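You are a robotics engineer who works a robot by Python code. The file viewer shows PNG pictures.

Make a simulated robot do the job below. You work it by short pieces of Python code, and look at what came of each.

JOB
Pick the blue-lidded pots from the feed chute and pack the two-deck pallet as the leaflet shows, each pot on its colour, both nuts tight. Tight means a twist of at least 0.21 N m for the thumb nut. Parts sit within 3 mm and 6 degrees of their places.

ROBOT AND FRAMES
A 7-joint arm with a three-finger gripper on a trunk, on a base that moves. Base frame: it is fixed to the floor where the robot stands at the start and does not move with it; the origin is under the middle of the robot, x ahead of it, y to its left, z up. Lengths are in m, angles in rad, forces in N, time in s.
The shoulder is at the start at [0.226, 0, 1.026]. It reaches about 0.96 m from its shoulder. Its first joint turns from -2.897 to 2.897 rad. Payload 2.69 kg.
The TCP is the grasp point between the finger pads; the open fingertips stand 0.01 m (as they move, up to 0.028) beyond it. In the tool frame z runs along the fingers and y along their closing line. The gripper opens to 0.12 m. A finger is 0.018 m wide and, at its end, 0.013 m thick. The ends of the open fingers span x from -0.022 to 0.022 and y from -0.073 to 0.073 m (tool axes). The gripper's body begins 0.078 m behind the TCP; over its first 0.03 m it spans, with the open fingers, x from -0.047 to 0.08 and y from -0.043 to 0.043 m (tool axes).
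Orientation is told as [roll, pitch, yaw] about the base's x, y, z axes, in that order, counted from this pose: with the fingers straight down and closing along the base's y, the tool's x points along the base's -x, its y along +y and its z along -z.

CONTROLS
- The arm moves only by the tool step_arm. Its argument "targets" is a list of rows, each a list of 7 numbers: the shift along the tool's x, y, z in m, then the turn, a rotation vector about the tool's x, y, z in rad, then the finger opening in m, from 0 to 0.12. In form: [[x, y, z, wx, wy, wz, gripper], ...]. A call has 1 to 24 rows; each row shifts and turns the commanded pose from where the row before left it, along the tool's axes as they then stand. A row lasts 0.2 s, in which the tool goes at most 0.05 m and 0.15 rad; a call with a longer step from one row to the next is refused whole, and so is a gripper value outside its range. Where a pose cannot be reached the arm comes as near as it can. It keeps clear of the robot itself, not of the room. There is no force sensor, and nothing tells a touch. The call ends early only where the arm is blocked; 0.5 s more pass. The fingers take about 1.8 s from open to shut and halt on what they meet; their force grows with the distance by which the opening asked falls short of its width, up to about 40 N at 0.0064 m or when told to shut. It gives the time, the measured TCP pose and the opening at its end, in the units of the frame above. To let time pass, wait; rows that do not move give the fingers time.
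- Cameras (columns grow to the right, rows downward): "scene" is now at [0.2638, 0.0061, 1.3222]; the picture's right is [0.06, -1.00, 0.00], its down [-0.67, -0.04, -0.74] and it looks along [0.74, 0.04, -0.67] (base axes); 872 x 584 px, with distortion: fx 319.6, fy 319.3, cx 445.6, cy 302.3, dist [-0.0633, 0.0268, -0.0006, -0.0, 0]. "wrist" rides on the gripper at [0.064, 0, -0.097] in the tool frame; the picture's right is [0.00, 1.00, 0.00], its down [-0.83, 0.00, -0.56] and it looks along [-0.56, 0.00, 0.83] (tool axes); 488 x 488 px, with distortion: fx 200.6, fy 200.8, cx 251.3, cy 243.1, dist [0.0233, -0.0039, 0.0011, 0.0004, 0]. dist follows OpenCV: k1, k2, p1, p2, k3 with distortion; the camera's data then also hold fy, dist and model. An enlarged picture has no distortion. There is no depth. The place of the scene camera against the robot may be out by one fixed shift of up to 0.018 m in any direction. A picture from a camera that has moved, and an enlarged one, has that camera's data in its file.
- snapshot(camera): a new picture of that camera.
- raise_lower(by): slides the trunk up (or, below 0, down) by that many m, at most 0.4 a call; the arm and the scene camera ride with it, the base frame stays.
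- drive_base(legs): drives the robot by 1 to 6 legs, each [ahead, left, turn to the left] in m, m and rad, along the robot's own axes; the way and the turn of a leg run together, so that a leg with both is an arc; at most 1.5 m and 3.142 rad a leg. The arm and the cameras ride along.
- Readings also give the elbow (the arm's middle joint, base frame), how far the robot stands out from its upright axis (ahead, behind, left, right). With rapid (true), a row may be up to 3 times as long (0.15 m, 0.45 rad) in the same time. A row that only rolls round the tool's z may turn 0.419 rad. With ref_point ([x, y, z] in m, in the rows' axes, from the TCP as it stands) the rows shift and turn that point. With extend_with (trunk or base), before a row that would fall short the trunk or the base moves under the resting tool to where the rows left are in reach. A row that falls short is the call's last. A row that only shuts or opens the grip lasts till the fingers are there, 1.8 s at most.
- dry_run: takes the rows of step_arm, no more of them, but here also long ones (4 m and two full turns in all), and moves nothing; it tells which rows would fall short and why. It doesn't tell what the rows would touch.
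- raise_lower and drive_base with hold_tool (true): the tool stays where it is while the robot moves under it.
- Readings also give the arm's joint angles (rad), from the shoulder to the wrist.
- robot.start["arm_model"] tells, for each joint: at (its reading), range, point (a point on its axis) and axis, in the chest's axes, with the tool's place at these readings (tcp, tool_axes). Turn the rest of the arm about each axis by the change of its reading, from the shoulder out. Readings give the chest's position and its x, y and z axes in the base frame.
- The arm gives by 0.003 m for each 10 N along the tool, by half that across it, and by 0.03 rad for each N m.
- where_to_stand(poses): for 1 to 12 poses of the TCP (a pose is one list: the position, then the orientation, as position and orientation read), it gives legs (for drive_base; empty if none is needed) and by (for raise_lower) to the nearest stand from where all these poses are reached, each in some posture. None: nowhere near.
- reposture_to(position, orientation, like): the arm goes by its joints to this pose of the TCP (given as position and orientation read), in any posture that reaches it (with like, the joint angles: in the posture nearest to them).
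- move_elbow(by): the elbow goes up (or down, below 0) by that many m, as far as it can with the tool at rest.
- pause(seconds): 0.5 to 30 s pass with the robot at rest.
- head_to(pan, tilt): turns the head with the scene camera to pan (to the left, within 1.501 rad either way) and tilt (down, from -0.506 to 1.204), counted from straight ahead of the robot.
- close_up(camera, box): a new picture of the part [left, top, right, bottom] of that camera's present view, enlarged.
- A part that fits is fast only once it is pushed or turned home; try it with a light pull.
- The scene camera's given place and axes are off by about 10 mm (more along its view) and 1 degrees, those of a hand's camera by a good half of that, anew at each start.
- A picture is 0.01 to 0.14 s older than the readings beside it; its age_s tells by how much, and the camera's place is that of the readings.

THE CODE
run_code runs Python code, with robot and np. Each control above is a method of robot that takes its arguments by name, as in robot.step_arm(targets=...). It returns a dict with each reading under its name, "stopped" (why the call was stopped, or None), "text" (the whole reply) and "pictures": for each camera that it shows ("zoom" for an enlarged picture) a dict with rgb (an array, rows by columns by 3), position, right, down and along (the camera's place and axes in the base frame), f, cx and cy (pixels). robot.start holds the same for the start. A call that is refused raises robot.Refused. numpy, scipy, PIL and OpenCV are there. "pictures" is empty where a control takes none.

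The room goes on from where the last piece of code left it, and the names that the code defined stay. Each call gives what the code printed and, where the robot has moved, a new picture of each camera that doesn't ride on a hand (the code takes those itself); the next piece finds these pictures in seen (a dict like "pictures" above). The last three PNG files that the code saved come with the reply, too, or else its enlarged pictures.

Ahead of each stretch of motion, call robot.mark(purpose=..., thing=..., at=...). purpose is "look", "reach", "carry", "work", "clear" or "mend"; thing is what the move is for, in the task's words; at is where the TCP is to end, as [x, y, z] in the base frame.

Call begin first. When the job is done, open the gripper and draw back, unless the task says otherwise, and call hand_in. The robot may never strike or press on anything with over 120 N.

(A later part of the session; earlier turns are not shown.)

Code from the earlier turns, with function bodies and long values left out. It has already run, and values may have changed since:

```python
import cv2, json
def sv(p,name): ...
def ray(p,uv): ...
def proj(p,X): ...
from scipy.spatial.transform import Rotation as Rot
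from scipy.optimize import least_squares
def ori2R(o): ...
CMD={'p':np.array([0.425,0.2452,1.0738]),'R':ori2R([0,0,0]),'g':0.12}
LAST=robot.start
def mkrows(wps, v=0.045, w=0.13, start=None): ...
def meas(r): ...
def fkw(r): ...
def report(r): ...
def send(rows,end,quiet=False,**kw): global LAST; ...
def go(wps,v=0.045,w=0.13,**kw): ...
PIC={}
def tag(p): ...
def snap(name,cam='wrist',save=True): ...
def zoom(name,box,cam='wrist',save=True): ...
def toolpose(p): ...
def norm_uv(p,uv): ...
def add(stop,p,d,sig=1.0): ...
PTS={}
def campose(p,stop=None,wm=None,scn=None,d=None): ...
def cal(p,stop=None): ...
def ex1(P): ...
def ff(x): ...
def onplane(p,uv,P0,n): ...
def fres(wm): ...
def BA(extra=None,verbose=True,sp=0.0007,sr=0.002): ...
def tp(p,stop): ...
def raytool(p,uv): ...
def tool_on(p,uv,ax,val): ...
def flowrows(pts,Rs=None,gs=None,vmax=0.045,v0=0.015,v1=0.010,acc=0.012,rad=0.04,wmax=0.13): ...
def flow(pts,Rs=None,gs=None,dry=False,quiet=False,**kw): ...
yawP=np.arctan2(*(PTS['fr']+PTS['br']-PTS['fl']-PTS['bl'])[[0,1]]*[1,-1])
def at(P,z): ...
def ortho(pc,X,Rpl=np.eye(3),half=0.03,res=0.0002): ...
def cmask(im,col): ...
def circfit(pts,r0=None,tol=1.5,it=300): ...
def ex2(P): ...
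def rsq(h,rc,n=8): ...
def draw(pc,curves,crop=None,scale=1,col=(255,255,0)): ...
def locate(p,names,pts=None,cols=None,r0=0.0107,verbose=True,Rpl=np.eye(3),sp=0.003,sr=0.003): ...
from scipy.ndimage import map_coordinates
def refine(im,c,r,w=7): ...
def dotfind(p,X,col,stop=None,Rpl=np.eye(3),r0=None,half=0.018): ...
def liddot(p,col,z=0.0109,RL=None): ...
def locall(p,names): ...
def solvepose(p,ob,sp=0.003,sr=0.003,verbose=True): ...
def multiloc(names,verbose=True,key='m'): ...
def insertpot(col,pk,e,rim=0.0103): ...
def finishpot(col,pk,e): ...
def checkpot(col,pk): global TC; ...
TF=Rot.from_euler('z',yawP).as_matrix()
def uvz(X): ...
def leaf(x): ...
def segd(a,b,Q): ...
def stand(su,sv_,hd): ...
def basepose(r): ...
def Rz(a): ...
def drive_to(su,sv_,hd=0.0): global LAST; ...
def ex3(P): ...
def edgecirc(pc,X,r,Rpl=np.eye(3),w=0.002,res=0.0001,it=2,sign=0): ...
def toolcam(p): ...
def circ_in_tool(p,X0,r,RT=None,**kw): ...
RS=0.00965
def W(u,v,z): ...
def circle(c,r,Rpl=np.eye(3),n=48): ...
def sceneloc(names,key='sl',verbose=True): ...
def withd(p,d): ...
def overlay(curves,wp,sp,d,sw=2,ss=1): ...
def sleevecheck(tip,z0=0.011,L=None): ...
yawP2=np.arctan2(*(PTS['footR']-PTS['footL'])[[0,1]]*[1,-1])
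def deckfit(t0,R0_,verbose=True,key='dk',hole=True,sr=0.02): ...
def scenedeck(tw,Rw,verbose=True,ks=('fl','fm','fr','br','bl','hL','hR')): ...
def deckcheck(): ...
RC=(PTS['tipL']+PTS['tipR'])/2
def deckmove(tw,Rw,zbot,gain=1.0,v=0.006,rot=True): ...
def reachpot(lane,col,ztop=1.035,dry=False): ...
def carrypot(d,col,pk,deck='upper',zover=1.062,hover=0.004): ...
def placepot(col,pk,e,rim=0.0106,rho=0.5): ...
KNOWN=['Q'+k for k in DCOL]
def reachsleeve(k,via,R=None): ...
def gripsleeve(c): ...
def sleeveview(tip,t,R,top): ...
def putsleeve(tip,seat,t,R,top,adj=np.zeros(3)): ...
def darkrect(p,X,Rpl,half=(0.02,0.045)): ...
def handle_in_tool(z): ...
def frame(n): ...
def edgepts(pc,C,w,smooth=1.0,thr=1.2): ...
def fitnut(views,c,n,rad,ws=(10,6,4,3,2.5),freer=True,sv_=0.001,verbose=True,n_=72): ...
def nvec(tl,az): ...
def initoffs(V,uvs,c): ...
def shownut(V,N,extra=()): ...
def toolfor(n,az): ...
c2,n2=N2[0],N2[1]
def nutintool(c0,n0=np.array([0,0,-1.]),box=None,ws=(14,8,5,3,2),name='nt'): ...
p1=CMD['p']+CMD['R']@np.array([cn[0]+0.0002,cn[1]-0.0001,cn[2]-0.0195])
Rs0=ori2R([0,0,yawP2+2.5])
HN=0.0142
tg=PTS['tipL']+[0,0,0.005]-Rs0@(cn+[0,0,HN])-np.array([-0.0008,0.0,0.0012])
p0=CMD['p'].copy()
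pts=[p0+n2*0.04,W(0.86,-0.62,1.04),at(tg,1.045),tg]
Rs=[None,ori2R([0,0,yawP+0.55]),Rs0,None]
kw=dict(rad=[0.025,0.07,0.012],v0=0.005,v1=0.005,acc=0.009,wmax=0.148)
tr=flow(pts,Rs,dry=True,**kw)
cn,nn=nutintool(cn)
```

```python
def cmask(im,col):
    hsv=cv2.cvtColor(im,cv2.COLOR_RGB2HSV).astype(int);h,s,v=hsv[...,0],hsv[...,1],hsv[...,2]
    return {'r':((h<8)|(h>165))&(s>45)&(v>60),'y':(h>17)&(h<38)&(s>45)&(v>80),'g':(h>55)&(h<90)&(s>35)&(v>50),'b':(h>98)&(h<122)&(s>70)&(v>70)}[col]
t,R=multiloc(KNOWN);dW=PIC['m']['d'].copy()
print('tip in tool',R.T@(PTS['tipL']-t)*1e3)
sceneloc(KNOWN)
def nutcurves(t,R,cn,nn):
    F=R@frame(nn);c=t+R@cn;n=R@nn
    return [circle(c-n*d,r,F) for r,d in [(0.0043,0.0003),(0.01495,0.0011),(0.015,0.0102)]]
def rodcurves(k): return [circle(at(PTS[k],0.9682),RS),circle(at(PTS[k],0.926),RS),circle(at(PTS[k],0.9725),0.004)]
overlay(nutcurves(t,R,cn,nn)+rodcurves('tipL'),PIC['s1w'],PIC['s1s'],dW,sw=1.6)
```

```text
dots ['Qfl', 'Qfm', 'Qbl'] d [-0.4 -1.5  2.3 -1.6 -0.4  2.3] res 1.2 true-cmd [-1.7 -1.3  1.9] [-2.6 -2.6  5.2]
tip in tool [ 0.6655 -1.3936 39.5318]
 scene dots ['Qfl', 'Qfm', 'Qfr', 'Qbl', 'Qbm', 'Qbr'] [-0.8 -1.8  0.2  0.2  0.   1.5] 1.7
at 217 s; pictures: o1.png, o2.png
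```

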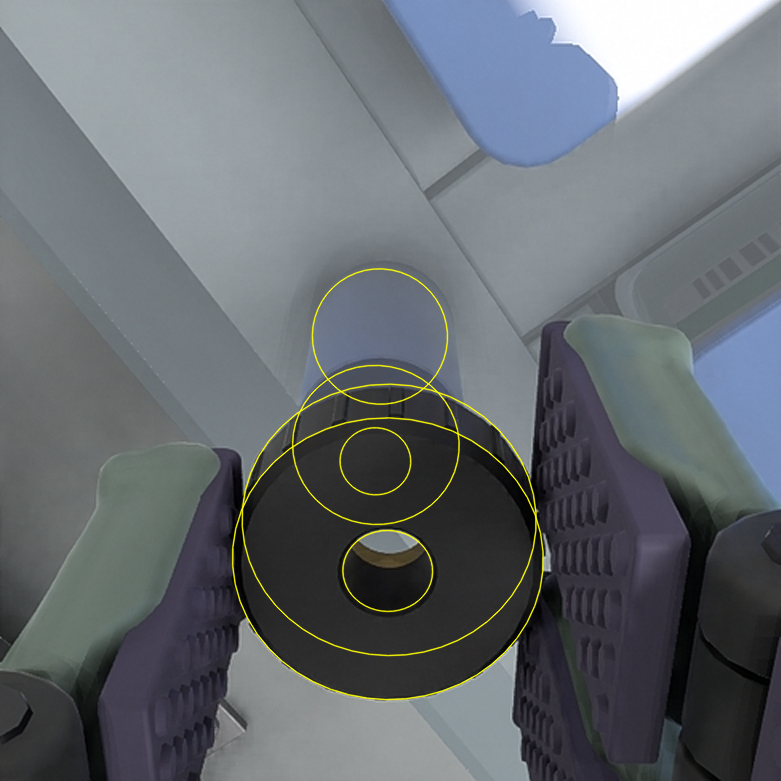

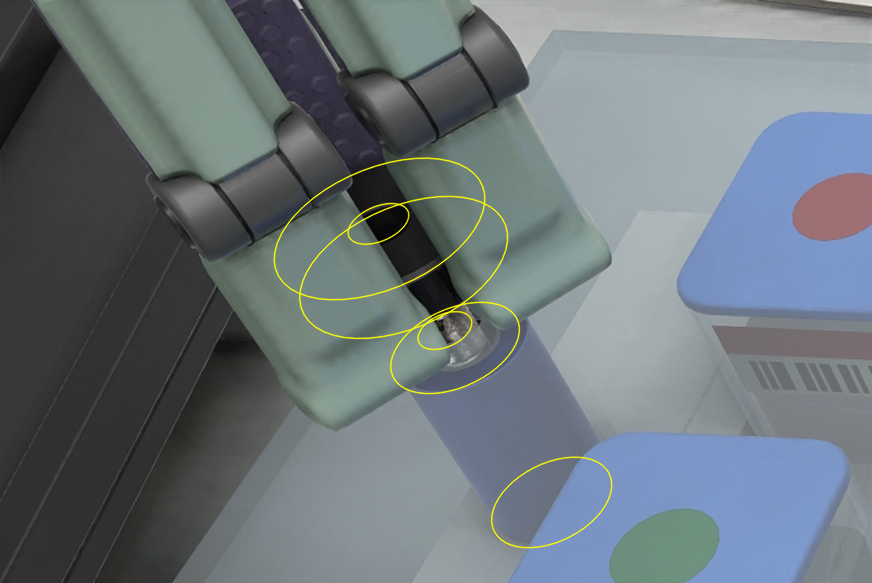

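```python
c=CMD['R']@np.array([0.0003,-0.0011,0]);p0=CMD['p'].copy()
go([(p0+c+[0,0,-0.003],None,None,0.003),(p0+c+[0,0,-0.0095],None,None,0.0025)])
def nutstate(k,name='nt'):
    global cn,nn
    cn,nn=nutintool(cn,nn,ws=(8,5,3,2),name=name);t,R=multiloc(KNOWN);X=t+R@cn
    print(' nut top minus rod tip mm',((X-PTS[k])*1e3).round(2),'tip in tool',(R.T@(PTS[k]-t)*1e3).round(1),'yaw lag mrad',(Rot.from_matrix(R@CMD['R'].T).as_rotvec()*1e3).round(1));return t,R,X
t,R,X=nutstate('tipL');zoom('s2s',[215,310,290,375],cam='scene')
```

```text
t 218.2 stop None pos [ 0.7346 -0.0039  1.0113] ori [-0.002, -0.001, 2.778] open 0.0291 
  meas-cmd mm [-1.2 -1.1  3. ] mrad [ 2.2  0.2 -0.6] fk-cmd [-1.7 -0.9  4.4] [-0.4  0.5 -0.5] 
  q [-1.759, 1.906, 1.21, 1.897, -2.014, -1.784, -2.754] elbow [0.3861, -0.0443, 1.1546]
 nut in tool mm [ 0.52  0.27 19.68] tilt x,y deg [0.3 0.1]
 dots ['Qfl', 'Qfm', 'Qbl'] d [-0.2 -0.7  1.1 -1.  -0.2  2.2] res 1.0 true-cmd [-1.3 -1.6  4.7] [ 0.1 -0.4  3.2]
 nut top minus rod tip mm [ 0.2  -0.77 13.17] tip in tool [ 0.1 -0.4 32.8] yaw lag mrad [ 0.1 -0.4  3.2]
at 218 s; pictures: scene, nt.png, s2s.png
```

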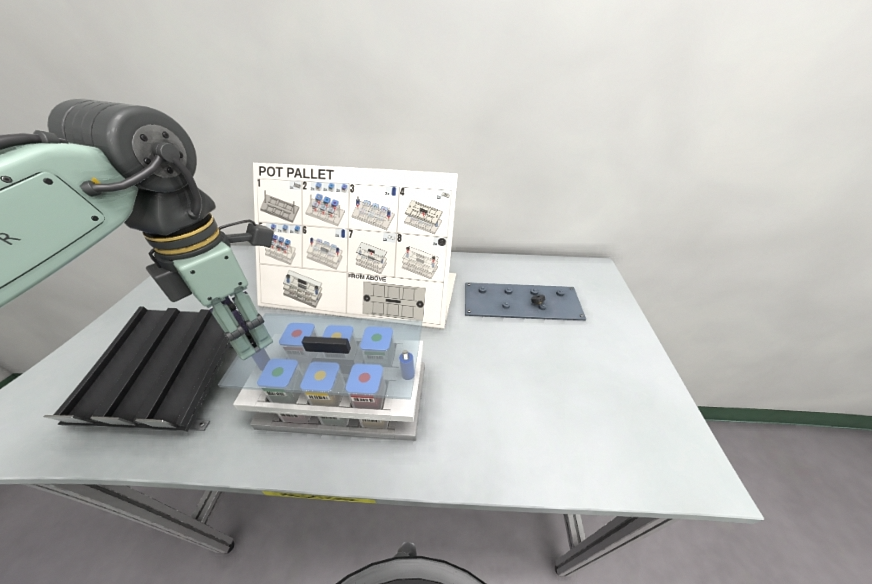

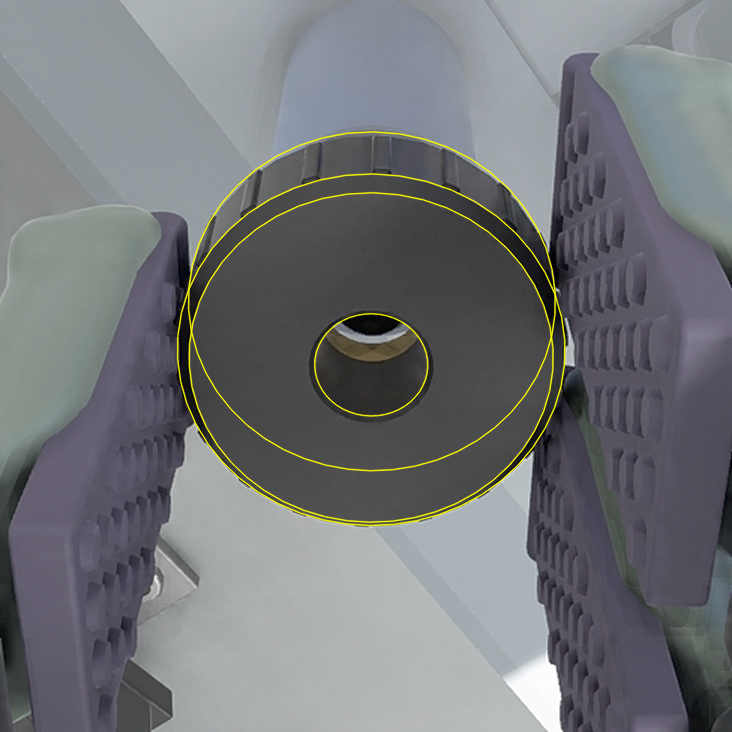

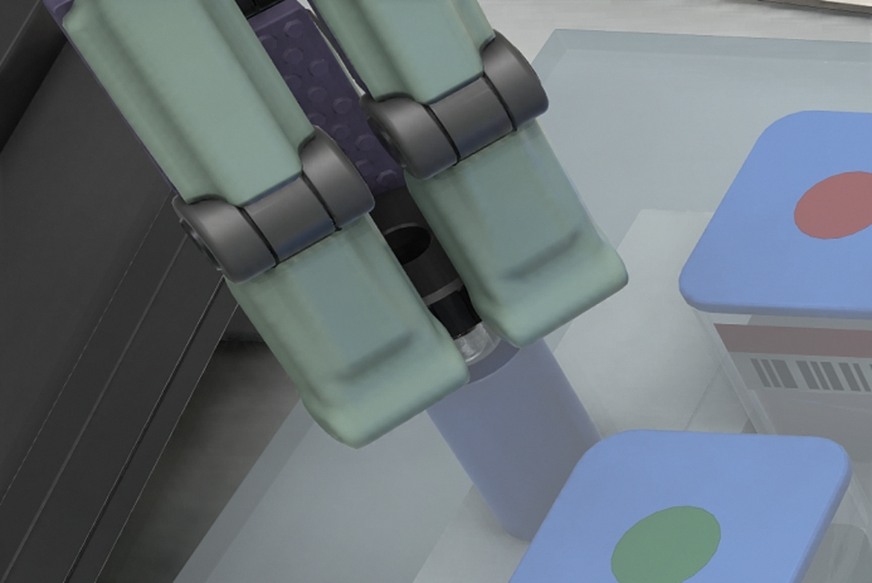

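```python
def roll(a,g=None,step=0.415,pre=(),post=(),**kw):
    """turn about the tool's z by a; pre/post are grip-only rows"""
    n=int(np.ceil(abs(a)/step));g=CMD['g'] if g is None else g
    rows=[[0,0,0,0,0,0,float(x)] for x in pre]+[[0,0,0,0,0,float(a/n),float(g)]]*n+[[0,0,0,0,0,0,float(x)] for x in post]
    return send(rows,(CMD['p'],CMD['R']@Rz(a),post[-1] if post else g),**kw)
print(robot.dry_run(targets=[[0,0,0,0,0,0.4,0.0255]]*14)['text'])
robot.mark(purpose='work',thing='thumb nut on the left rod',at=CMD['p'].tolist())
roll(5.6)
t,R,X=nutstate('tipL');zoom('s3s',[215,310,290,375],cam='scene');sv(PIC['m'],'m.png')
```

```text
every row is in reach
t 221.7 stop None pos [ 0.7344 -0.0047  1.0108] ori [0.001, 0.0, -2.819] open 0.0291 
  meas-cmd mm [-1.4 -1.9  2.5] mrad [-0.9 -0.3  2.4] fk-cmd [-2.2 -0.5  2.5] [-2.7 -2.9  2.4] 
  q [-1.735, 1.843, 1.166, 1.897, -1.976, -1.845, 2.815] elbow [0.3929, -0.0344, 1.1323]
 nut in tool mm [ 0.44  0.29 19.56] tilt x,y deg [0.1 0.2]
 dots ['Qfr', 'Qbm'] d [ 0.1 -0.3  1.1 -1.2  0.7  2.2] res 0.3 true-cmd [-1.4 -1.6  3.3] [-2.8 -1.5  5.7]
 nut top minus rod tip mm [ 0.27 -0.54 11.87] tip in tool [ 0.4 -0.3 31.4] yaw lag mrad [-2.8 -1.5  5.7]
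at 222 s; pictures: scene, nt.png, s3s.png, m.png
```

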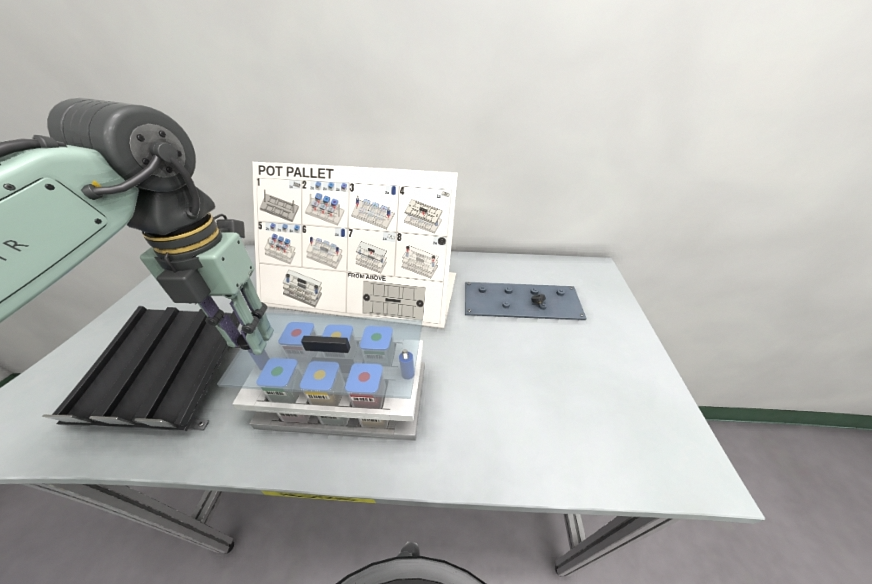

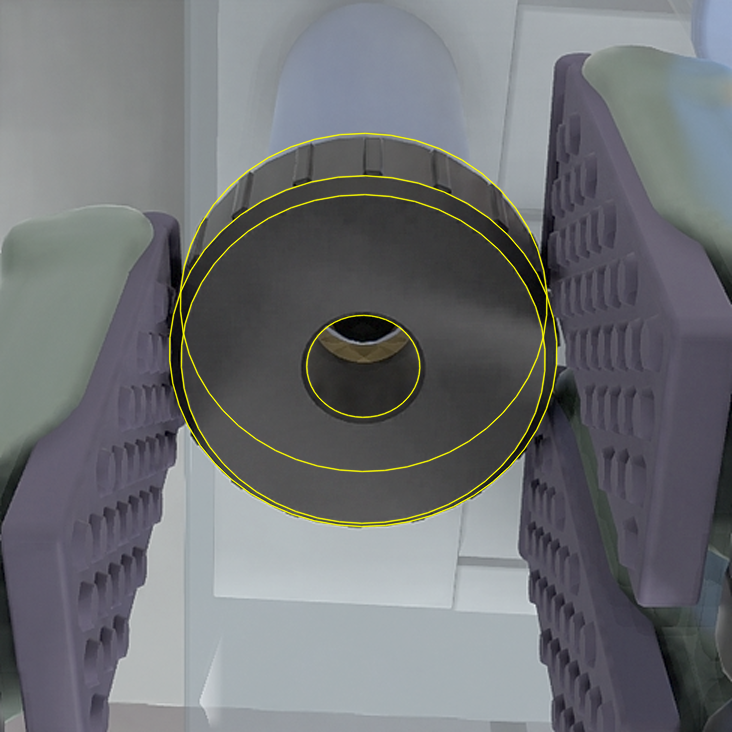

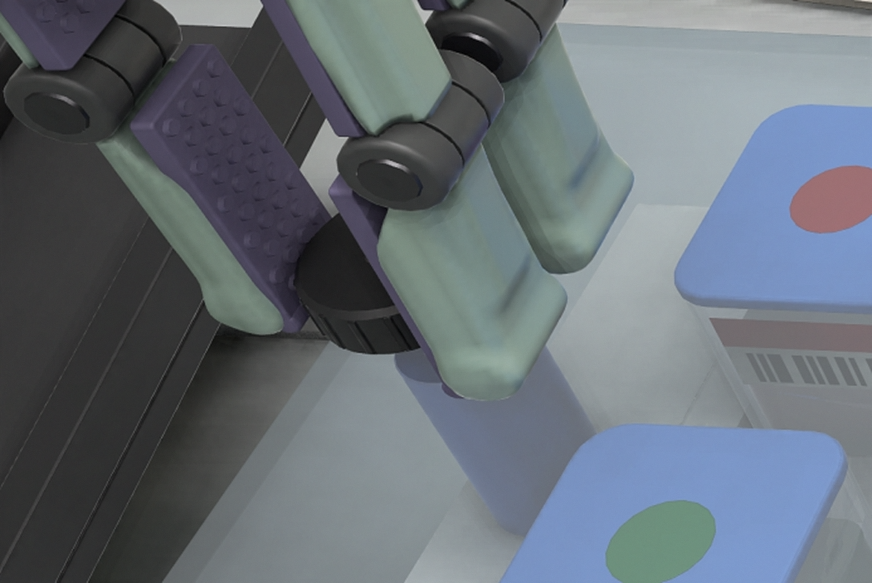

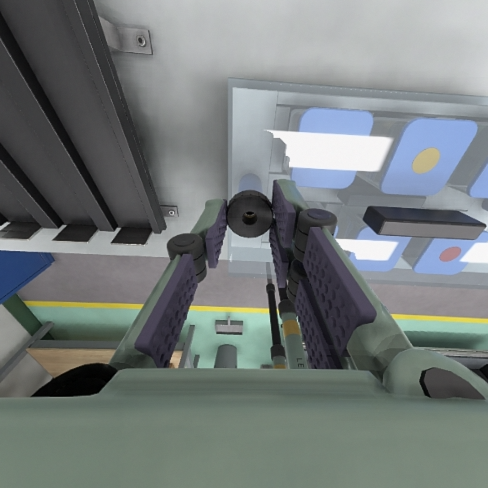

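```python
go([(CMD['p']+[0,0,0.0048],None,None,0.003)])
t,R,X=nutstate('tipL')
```

```text
t 222.2 stop None pos [ 0.7345 -0.0047  1.0108] ori [0.002, -0.002, -2.821] open 0.0291 
  meas-cmd mm [-1.3 -1.9 -2.3] mrad [-2.5  1.3  0.4] fk-cmd [-2.2  0.2 -2. ] [-2.9 -1.8  3.5] 
  q [-1.735, 1.843, 1.164, 1.895, -1.976, -1.848, 2.815] elbow [0.3929, -0.0344, 1.1323]
 nut in tool mm [ 0.45  0.29 19.55] tilt x,y deg [0.3 0.1]
 dots ['Qfr', 'Qbm'] d [ 0.1 -0.6  1.  -0.  -0.1 -0.5] res 0.1 true-cmd [-1.4 -1.7 -1.5] [-2.5 -0.9  2.4]
 nut top minus rod tip mm [ 0.32 -0.62 11.89] tip in tool [ 0.3 -0.4 31.4] yaw lag mrad [-2.5 -0.9  2.4]
at 222 s; pictures: scene, nt.png
```

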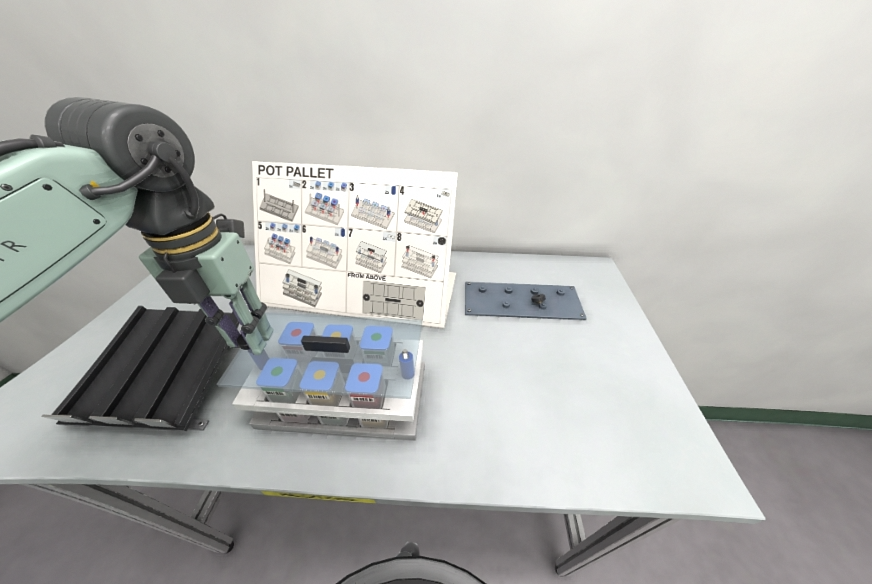

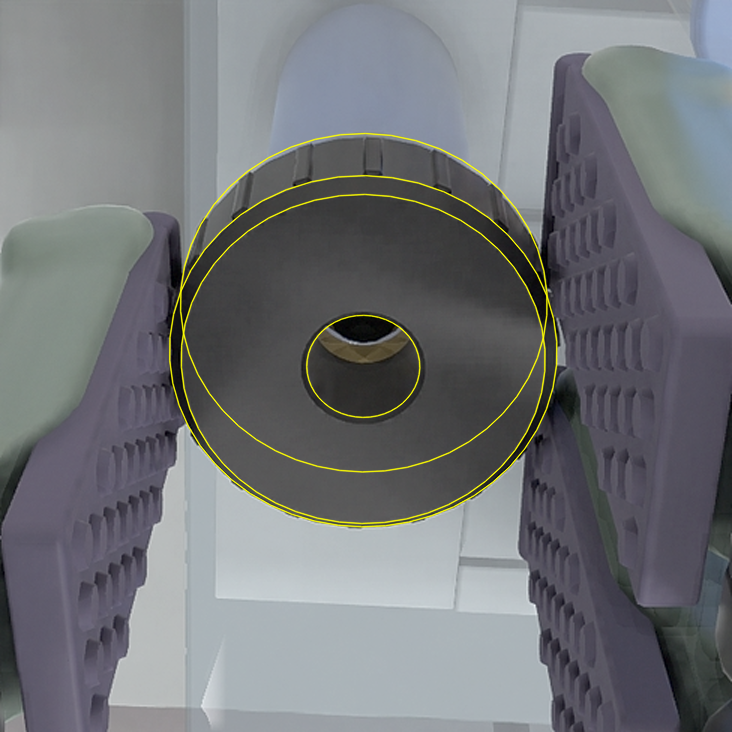

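```python
def windback(dz,a=-5.6,go_=0.038,dxy=(0,0)):
    d=CMD['R'].T@np.array([dxy[0],dxy[1],dz]);n=int(np.ceil(abs(a)/0.415))
    rows=[[0,0,0,0,0,0,go_],[*map(float,d),0,0,0,go_]]+[[0,0,0,0,0,a/n,go_]]*n
    return send(rows,(CMD['p']+CMD['R']@d,CMD['R']@Rz(a),go_),quiet=True)
windback(-0.005)
cn=np.array([0.0,0.0,0.018]);cn,nn=nutintool(cn)
```

```text
nut in tool mm [-0.7  -0.24 16.32] tilt x,y deg [0.2 0. ]
at 226 s; pictures: scene, nt.png
```

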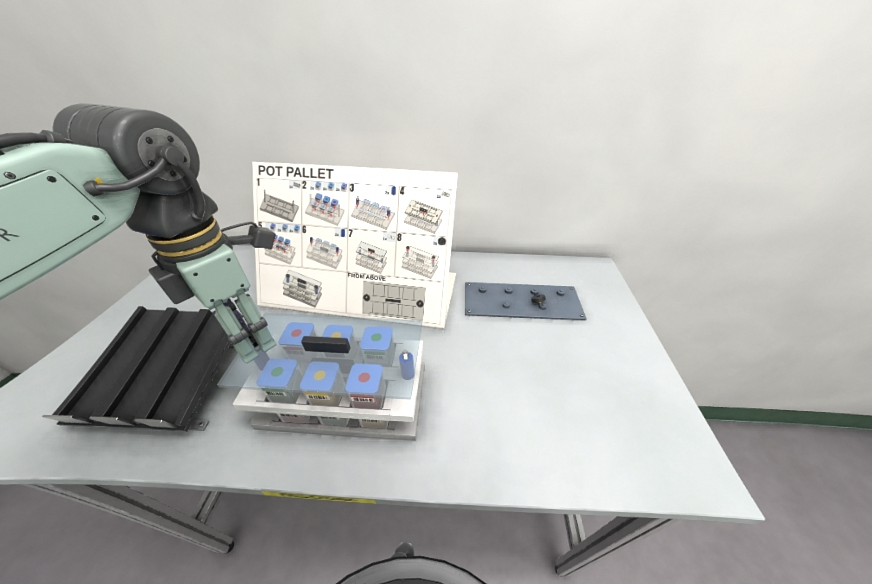

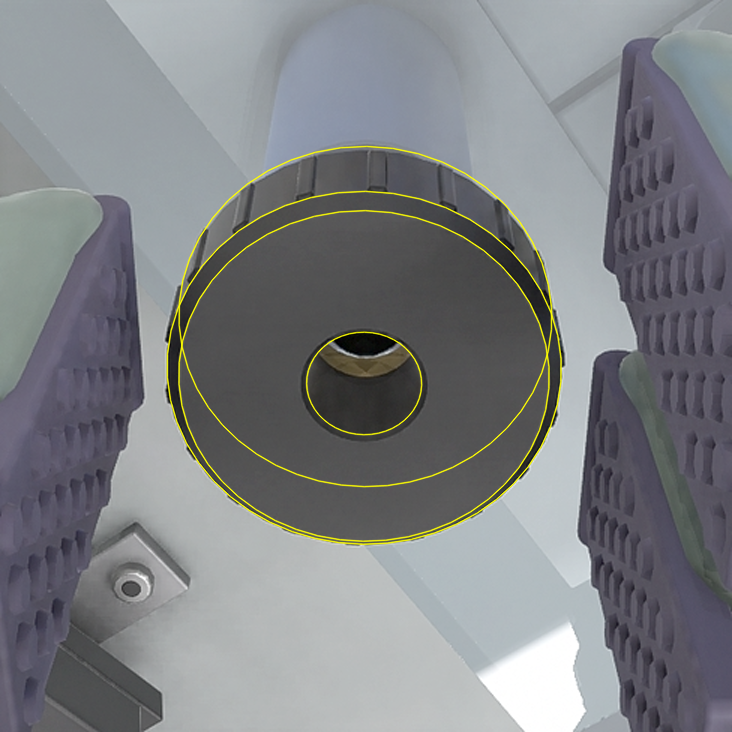

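```python
def ribphase(p,c,n=np.array([0,0,-1.])):
    tc=toolcam(p);a=np.radians(np.arange(-45,45.01,0.25));prof=[]
    for d in np.linspace(0.0025,0.008,12):
        P=c-n*d+0.0151*np.c_[np.cos(a),np.sin(a),0*a];uv=proj(tc,P)
        prof.append(map_coordinates(p['rgb'].astype(float).mean(2),[uv[:,1],uv[:,0]],order=1))
    pr=np.mean(prof,0);g=np.abs(np.gradient(pr));g=g-g.mean();z=(g*np.hanning(len(g))*np.exp(1j*18*a)).sum()
    return np.degrees(np.angle(z))/18
print('rib',ribphase(PIC['nt'],cn))
GL=0.0270
roll(5.6,GL,pre=[GL])
t,R,X=nutstate('tipL');print('rib',ribphase(PIC['nt'],cn))
```

```text
rib 3.4558166472383576
t 230.2 stop None pos [ 0.7353 -0.0032  1.008 ] ori [0.0, -0.002, -2.824] open 0.0292 
  meas-cmd mm [-0.5 -0.4 -0.1] mrad [-0.6  1.9 -2.6] fk-cmd [-0.8 -1.1 -0.8] [-0.6  2.  -2.2] 
  q [-1.724, 1.822, 1.161, 1.902, -1.957, -1.861, 2.808] elbow [0.3931, -0.0292, 1.1299]
 nut in tool mm [-0.38  0.22 17.38] tilt x,y deg [-0.1  0. ]
 dots ['Qfr', 'Qbm'] d [ 0.3 -0.6  1.3 -2.3  1.3  4.5] res 0.5 true-cmd [-0.6 -1.3  0.4] [-2.5  3.2  3.2]
 nut top minus rod tip mm [ 0.24 -0.43 10.98] tip in tool [-0.4 -0.3 28.4] yaw lag mrad [-2.5  3.2  3.2]
rib 2.5959175885079127
at 230 s; pictures: scene, nt.png
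```

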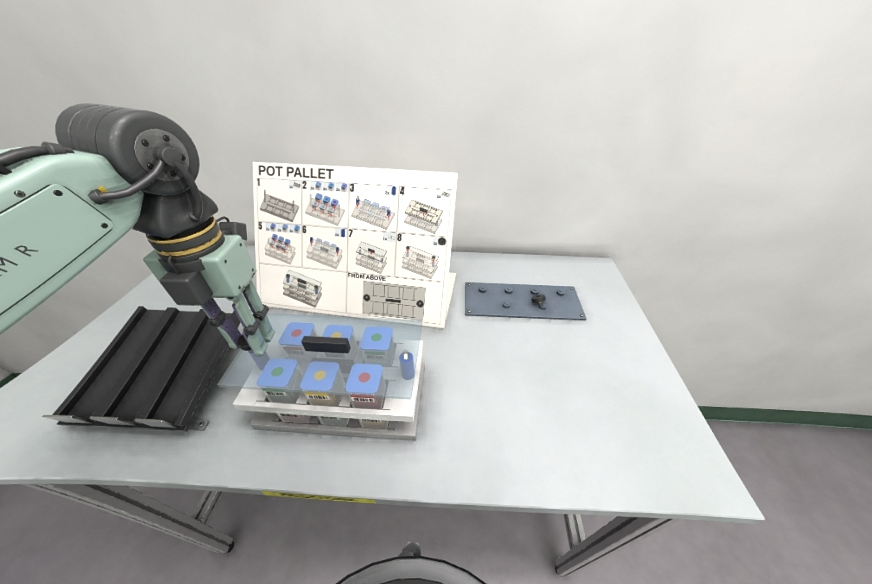

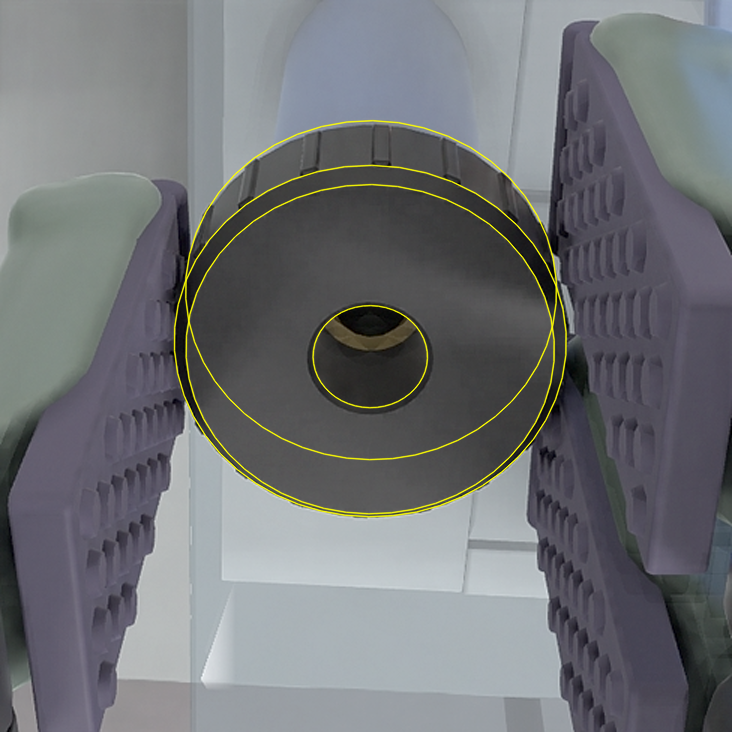

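```python
def stroke(k,dz,back,fwd,g=GL):
    global cn,nn
    windback(dz,-back);cn,nn=nutintool(np.array([0,0,0.0175]),name='nb');r0=ribphase(PIC['nb'],cn)
    assert np.hypot(cn[0],cn[1])<0.0028 and 0.015<cn[2]<0.021
    roll(fwd,g,pre=[g],quiet=True);t,R,X=nutstate(k);r1=ribphase(PIC['nt'],cn);print('rib before/after',round(r0,1),round(r1,1),'q7',LAST['joint angles'][6])
    return (X-PTS[k])[2],(r1-r0+10)%20-10
h,sl=stroke('tipL',-0.0003,5.55,5.5)
if abs(sl)<2: h,sl=stroke('tipL',-0.001,5.5,5.5)
```

```text
nut in tool mm [-0.59  0.31 16.6 ] tilt x,y deg [0.1 0.2]
 nut in tool mm [-0.58  0.2  16.78] tilt x,y deg [-0.1  0.1]
 dots ['Qfr', 'Qbm'] d [ 0.8 -0.9  1.1 -0.4  0.1  0.6] res 0.1 true-cmd [-0.4 -1.4 -1.2] [-1.9  0.2 -1.5]
 nut top minus rod tip mm [ 0.25 -0.6   9.71] tip in tool [-0.6 -0.5 26.5] yaw lag mrad [-1.9  0.2 -1.5]
rib before/after 1.1 1.8 q7 2.77
 nut in tool mm [-0.86  0.87 17.43] tilt x,y deg [0.2 0.1]
 nut in tool mm [-0.46  0.27 17.47] tilt x,y deg [-0.2  0.3]
 dots ['Qfm', 'Qfr', 'Qbm'] d [ 0.2 -1.9  0.1 -1.   2.3  2.9] res 1.3 true-cmd [-0.4 -1.7 -1.1] [-6.   0.1 -3.6]
 nut top minus rod tip mm [ 0.45 -0.98  8.12] tip in tool [-0.5 -0.8 25.6] yaw lag mrad [-6.   0.1 -3.6]
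rib before/after -3.5 -4.7 q7 2.772
at 245 s; pictures: scene, nb.png, nt.png
```

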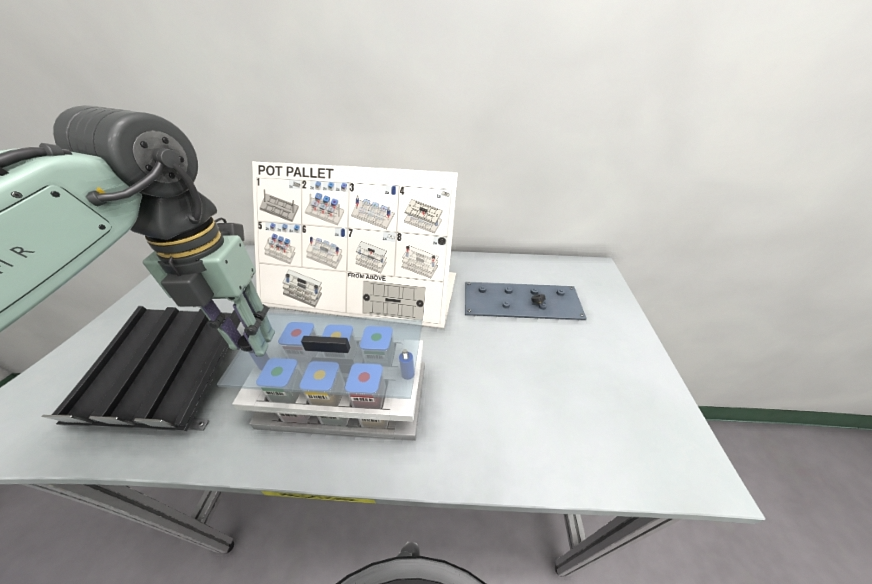

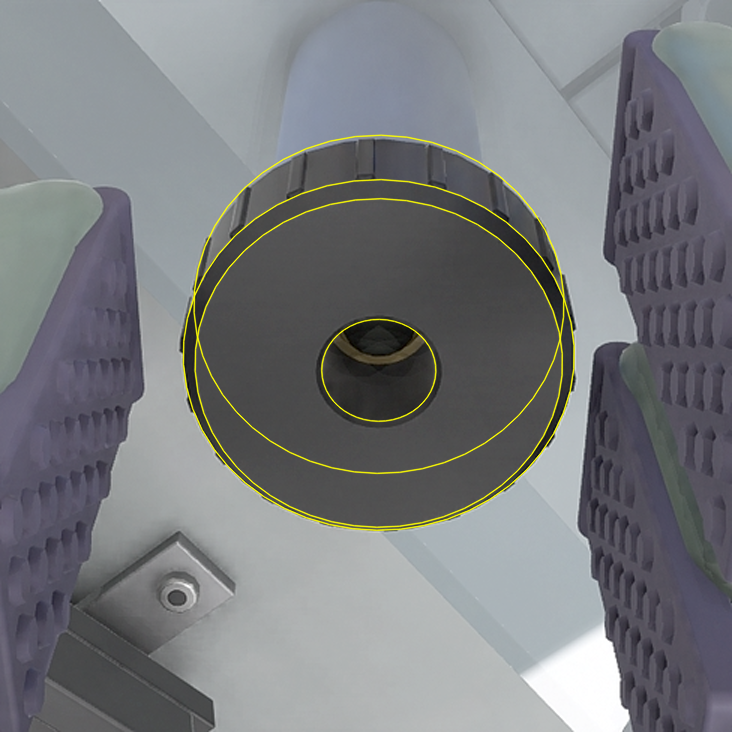

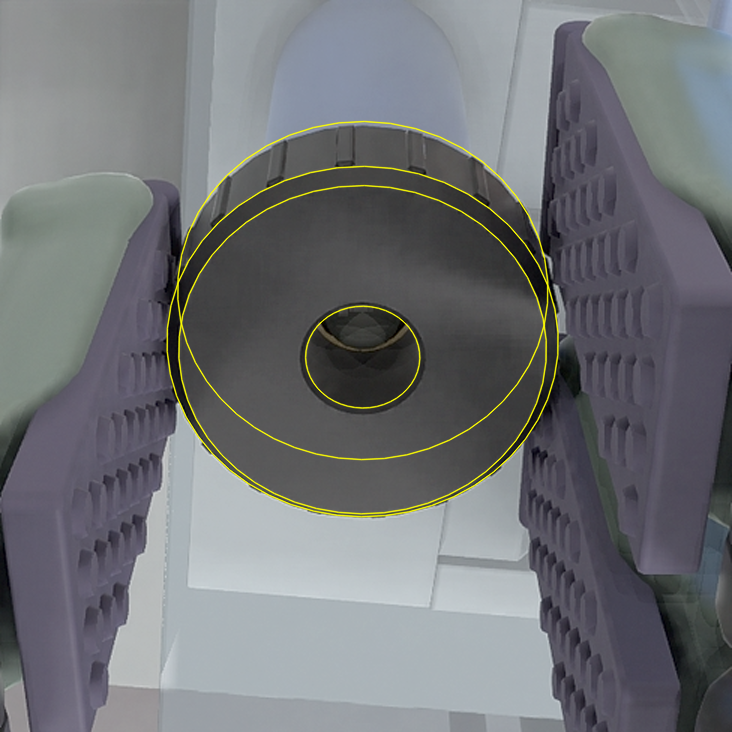

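```python
h,sl=stroke('tipL',-0.0012,5.5,5.5)
zoom('s4s',[222,325,290,372],cam='scene')
```

```text
nut in tool mm [-1.26  0.31 17.04] tilt x,y deg [0.2 0.1]
 nut in tool mm [-0.6   0.25 17.66] tilt x,y deg [-0.  0.]
 dots ['Qfm', 'Qfr', 'Qbm'] d [-0.2 -1.3  0.7 -0.5  1.6  0.9] res 1.1 true-cmd [-0.2 -1.6  0.1] [-1.1  2.   4.4]
 nut top minus rod tip mm [ 0.43 -0.88  7.92] tip in tool [-0.7 -0.7 25.6] yaw lag mrad [-1.1  2.   4.4]
rib before/after -9.9 6.2 q7 2.765
at 253 s; pictures: scene, nb.png, nt.png, s4s.png
```

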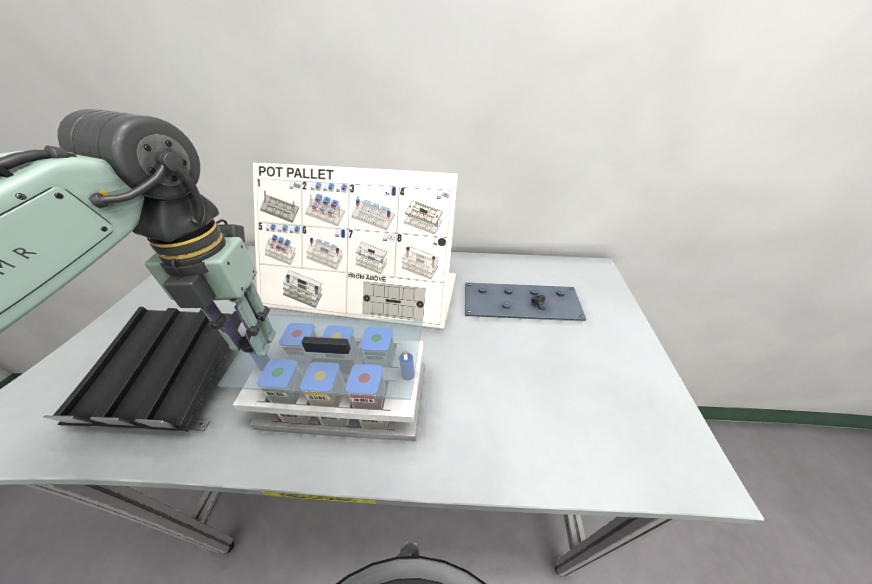

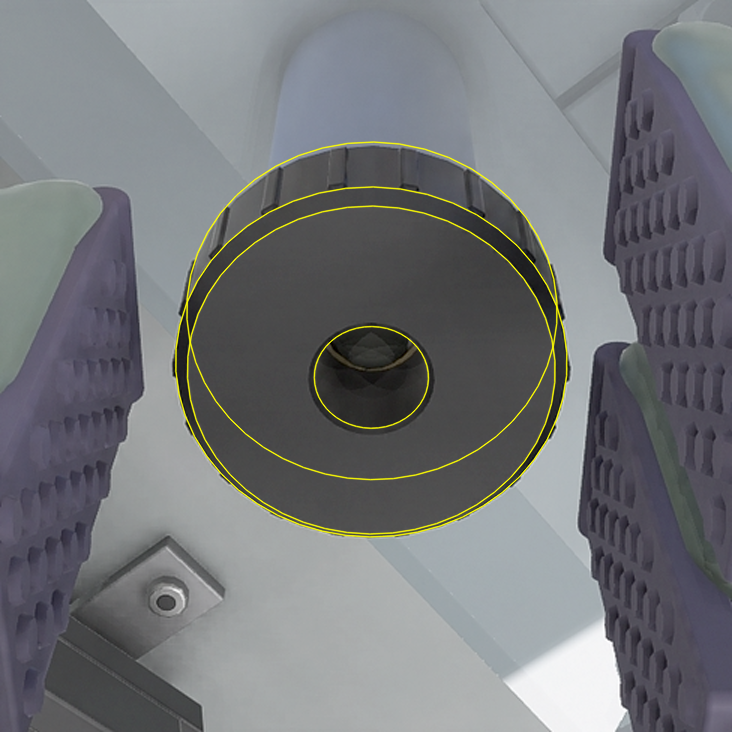

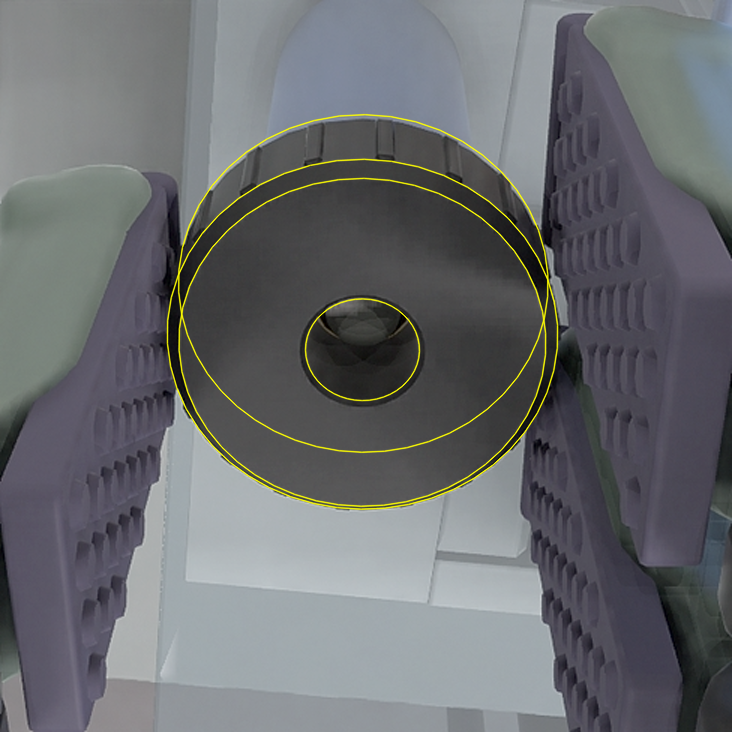

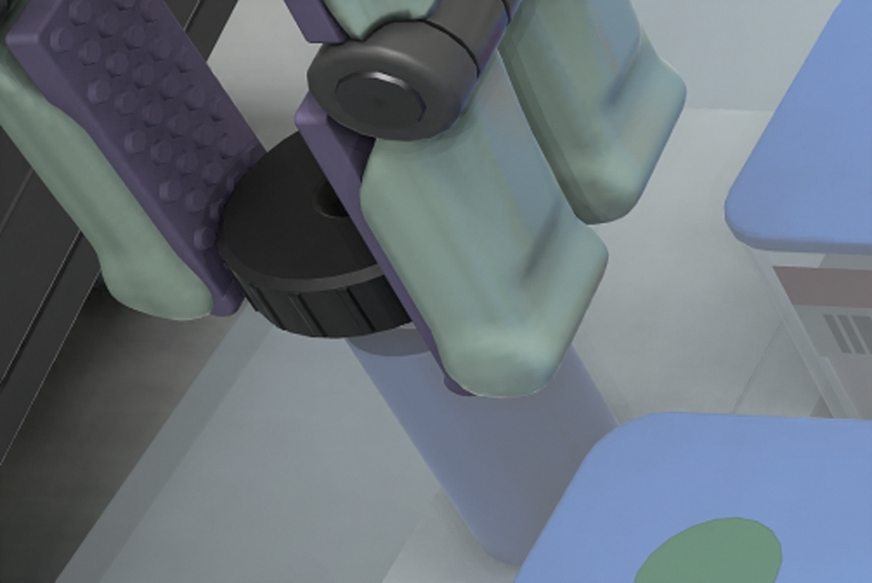

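```python
def relmotion(pa,pb):
    """motion of the hand between two wrist pictures, from the still background"""
    ga=cv2.cvtColor(pa['rgb'],cv2.COLOR_RGB2GRAY);gb=cv2.cvtColor(pb['rgb'],cv2.COLOR_RGB2GRAY)
    mask=np.full(ga.shape,255,np.uint8);mask[355:]=0
    cv2.fillPoly(mask,[np.array([[185,170],[315,165],[360,215],[430,340],[430,370],[70,370],[140,235]])],0)
    P=cv2.goodFeaturesToTrack(ga,300,0.01,6,mask=mask,blockSize=5)
    gb=np.clip(gb*(ga[:350].mean()/gb[:350].mean()),0,255).astype(np.uint8)
    Q,st,er=cv2.calcOpticalFlowPyrLK(ga,gb,P,None,winSize=(15,15),maxLevel=2,criteria=(3,50,0.001))
    P=P[st[:,0]==1,0];Q=Q[st[:,0]==1,0];pc=cal(pa);X=[];q=[]
    for a,b in zip(P,Q):
        o,v=ray(pc,a)
        if v[2]>-0.05: x=o+v*1.5
        else:
            x=o+v*(0.965-o[2])/v[2];l=Rz(yawP2).T@(x-RC)
            if not(abs(l[0])<0.075 and abs(l[1])<0.135):
                x=o+v*(0.87-o[2])/v[2];l=x@TF
                if l[0]<0.556 or l[1]>0.28 or l[1]<-0.91: x=o+v*min(-o[2]/v[2],1.5)
        X.append(x);q.append(norm_uv(pb,b))
    X=np.array(X);q=np.array(q)
    def f(d):
        t,R=campose(pa,d=d);c=(X-t)@R;return ((c[:,:2]/c[:,2:]-q)*200).ravel()
    s=least_squares(f,np.zeros(6),x_scale=1e-3,loss='cauchy',f_scale=0.1)
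    return s.x,len(X),np.median(np.abs(s.fun))
def release_measure(g=0.038):
    pa=snap('ra',save=False);qa=LAST['joint angles'][6];go([(None,None,g)],quiet=True);pb=snap('rb',save=False)
    d,n,m=relmotion(pa,pb);print('spring back mm',(d[:3]*1e3).round(2),'mrad',(d[3:]*1e3).round(2),'n',n,'med px',round(m,3),'q7',qa,LAST['joint angles'][6],'twist N m',round(-d[5]/0.03,3));return -d[5]/0.03
release_measure()
cn,nn=nutintool(cn);print('rib',ribphase(PIC['nt'],cn))
```

```text
spring back mm [-0.06  0.24  0.01] mrad [ 0.05  0.17 -1.47] n 123 med px 0.056 q7 2.765 2.766 twist N m 0.049
 nut in tool mm [-0.69  0.52 17.77] tilt x,y deg [0. 0.]
rib 5.9835912425083455
at 254 s; pictures: scene, nt.png
```

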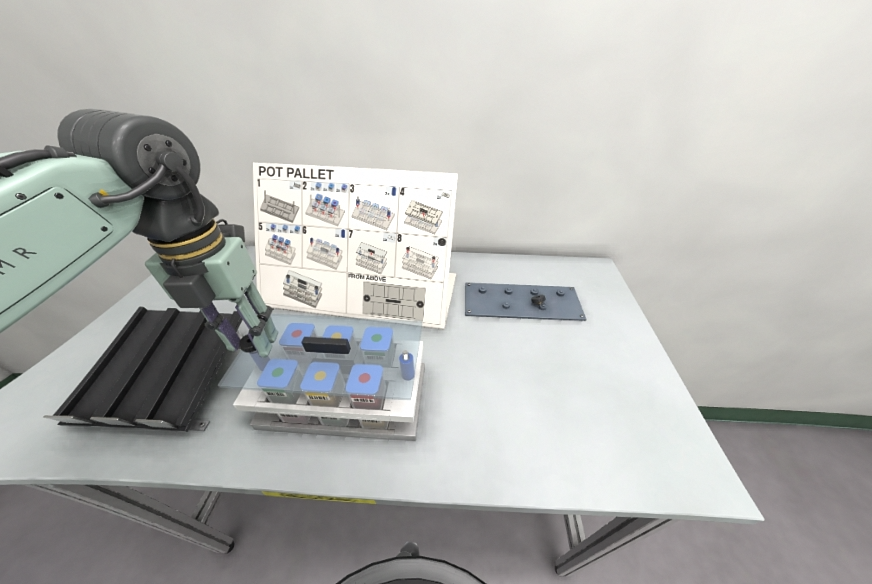

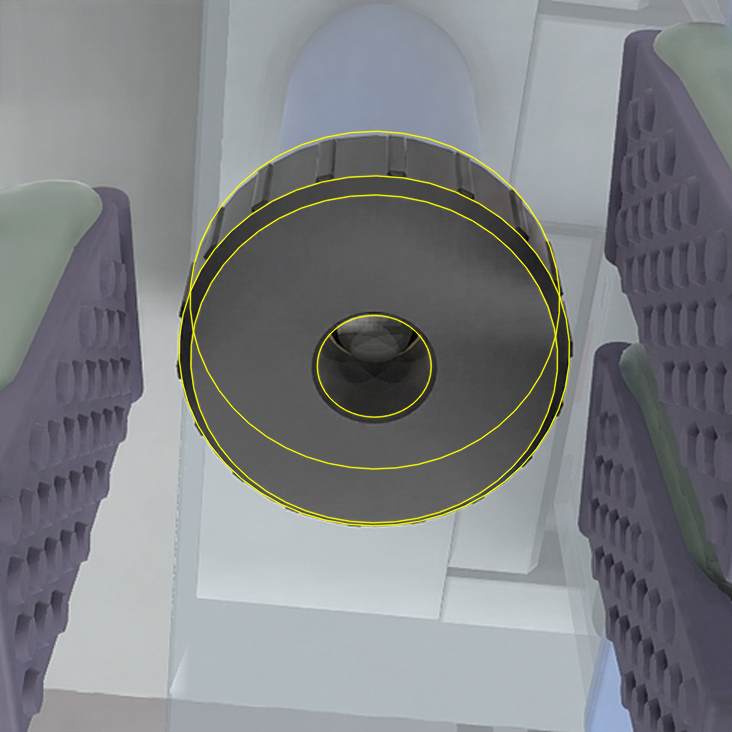

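```python
n_=11;send([[0,0,0,0,0,-4.4/n_,0.038]]*n_,(CMD['p'],CMD['R']@Rz(-4.4),0.038),quiet=True)
cn,nn=nutintool(np.array([0,0,0.0175]),name='nb');print('rib',ribphase(PIC['nb'],cn))
zoom('s5s',[228,328,288,368],cam='scene')
GM=0.0255
go([(None,None,GM)],quiet=True);cn,nn=nutintool(cn,name='nb');r0=ribphase(PIC['nb'],cn)
roll(0.3,step=0.15);t,R,X=nutstate('tipL');r1=ribphase(PIC['nt'],cn);print('rib',r0,r1)
```

```text
nut in tool mm [-0.31  0.12 18.41] tilt x,y deg [0.2 0.3]
rib -1.572957737457406
 nut in tool mm [ 0.16  0.26 18.02] tilt x,y deg [0.2 0.2]
t 257.7 stop None pos [ 0.7364 -0.0038  1.0048] ori [-0.001, 0.005, 1.335] open 0.0293 
  meas-cmd mm [ 0.6 -1.  -0.8] mrad [-5.1  0.2  6.4] fk-cmd [-0.2 -0.   0.3] [-2.8 -0.3  6.2] 
  q [-1.758, 1.895, 1.216, 1.906, -2.005, -1.778, -1.316] elbow [0.3885, -0.0408, 1.1511]
 nut in tool mm [-0.17  0.14 17.92] tilt x,y deg [0.3 0.1]
 dots ['Qfl', 'Qbl', 'Qbm'] d [-1.1 -1.3  0.8 -0.9  0.  11.7] res 1.5 true-cmd [-0.9 -1.9  0.3] [-5.  -0.1 19.2]
 nut top minus rod tip mm [ 0.12 -0.58  7.86] tip in tool [-0.7  0.4 25.8] yaw lag mrad [-5.  -0.1 19.2]
rib -2.070319569153634 4.826172467652142
at 258 s; pictures: scene, s5s.png, nb.png, nt.png
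```

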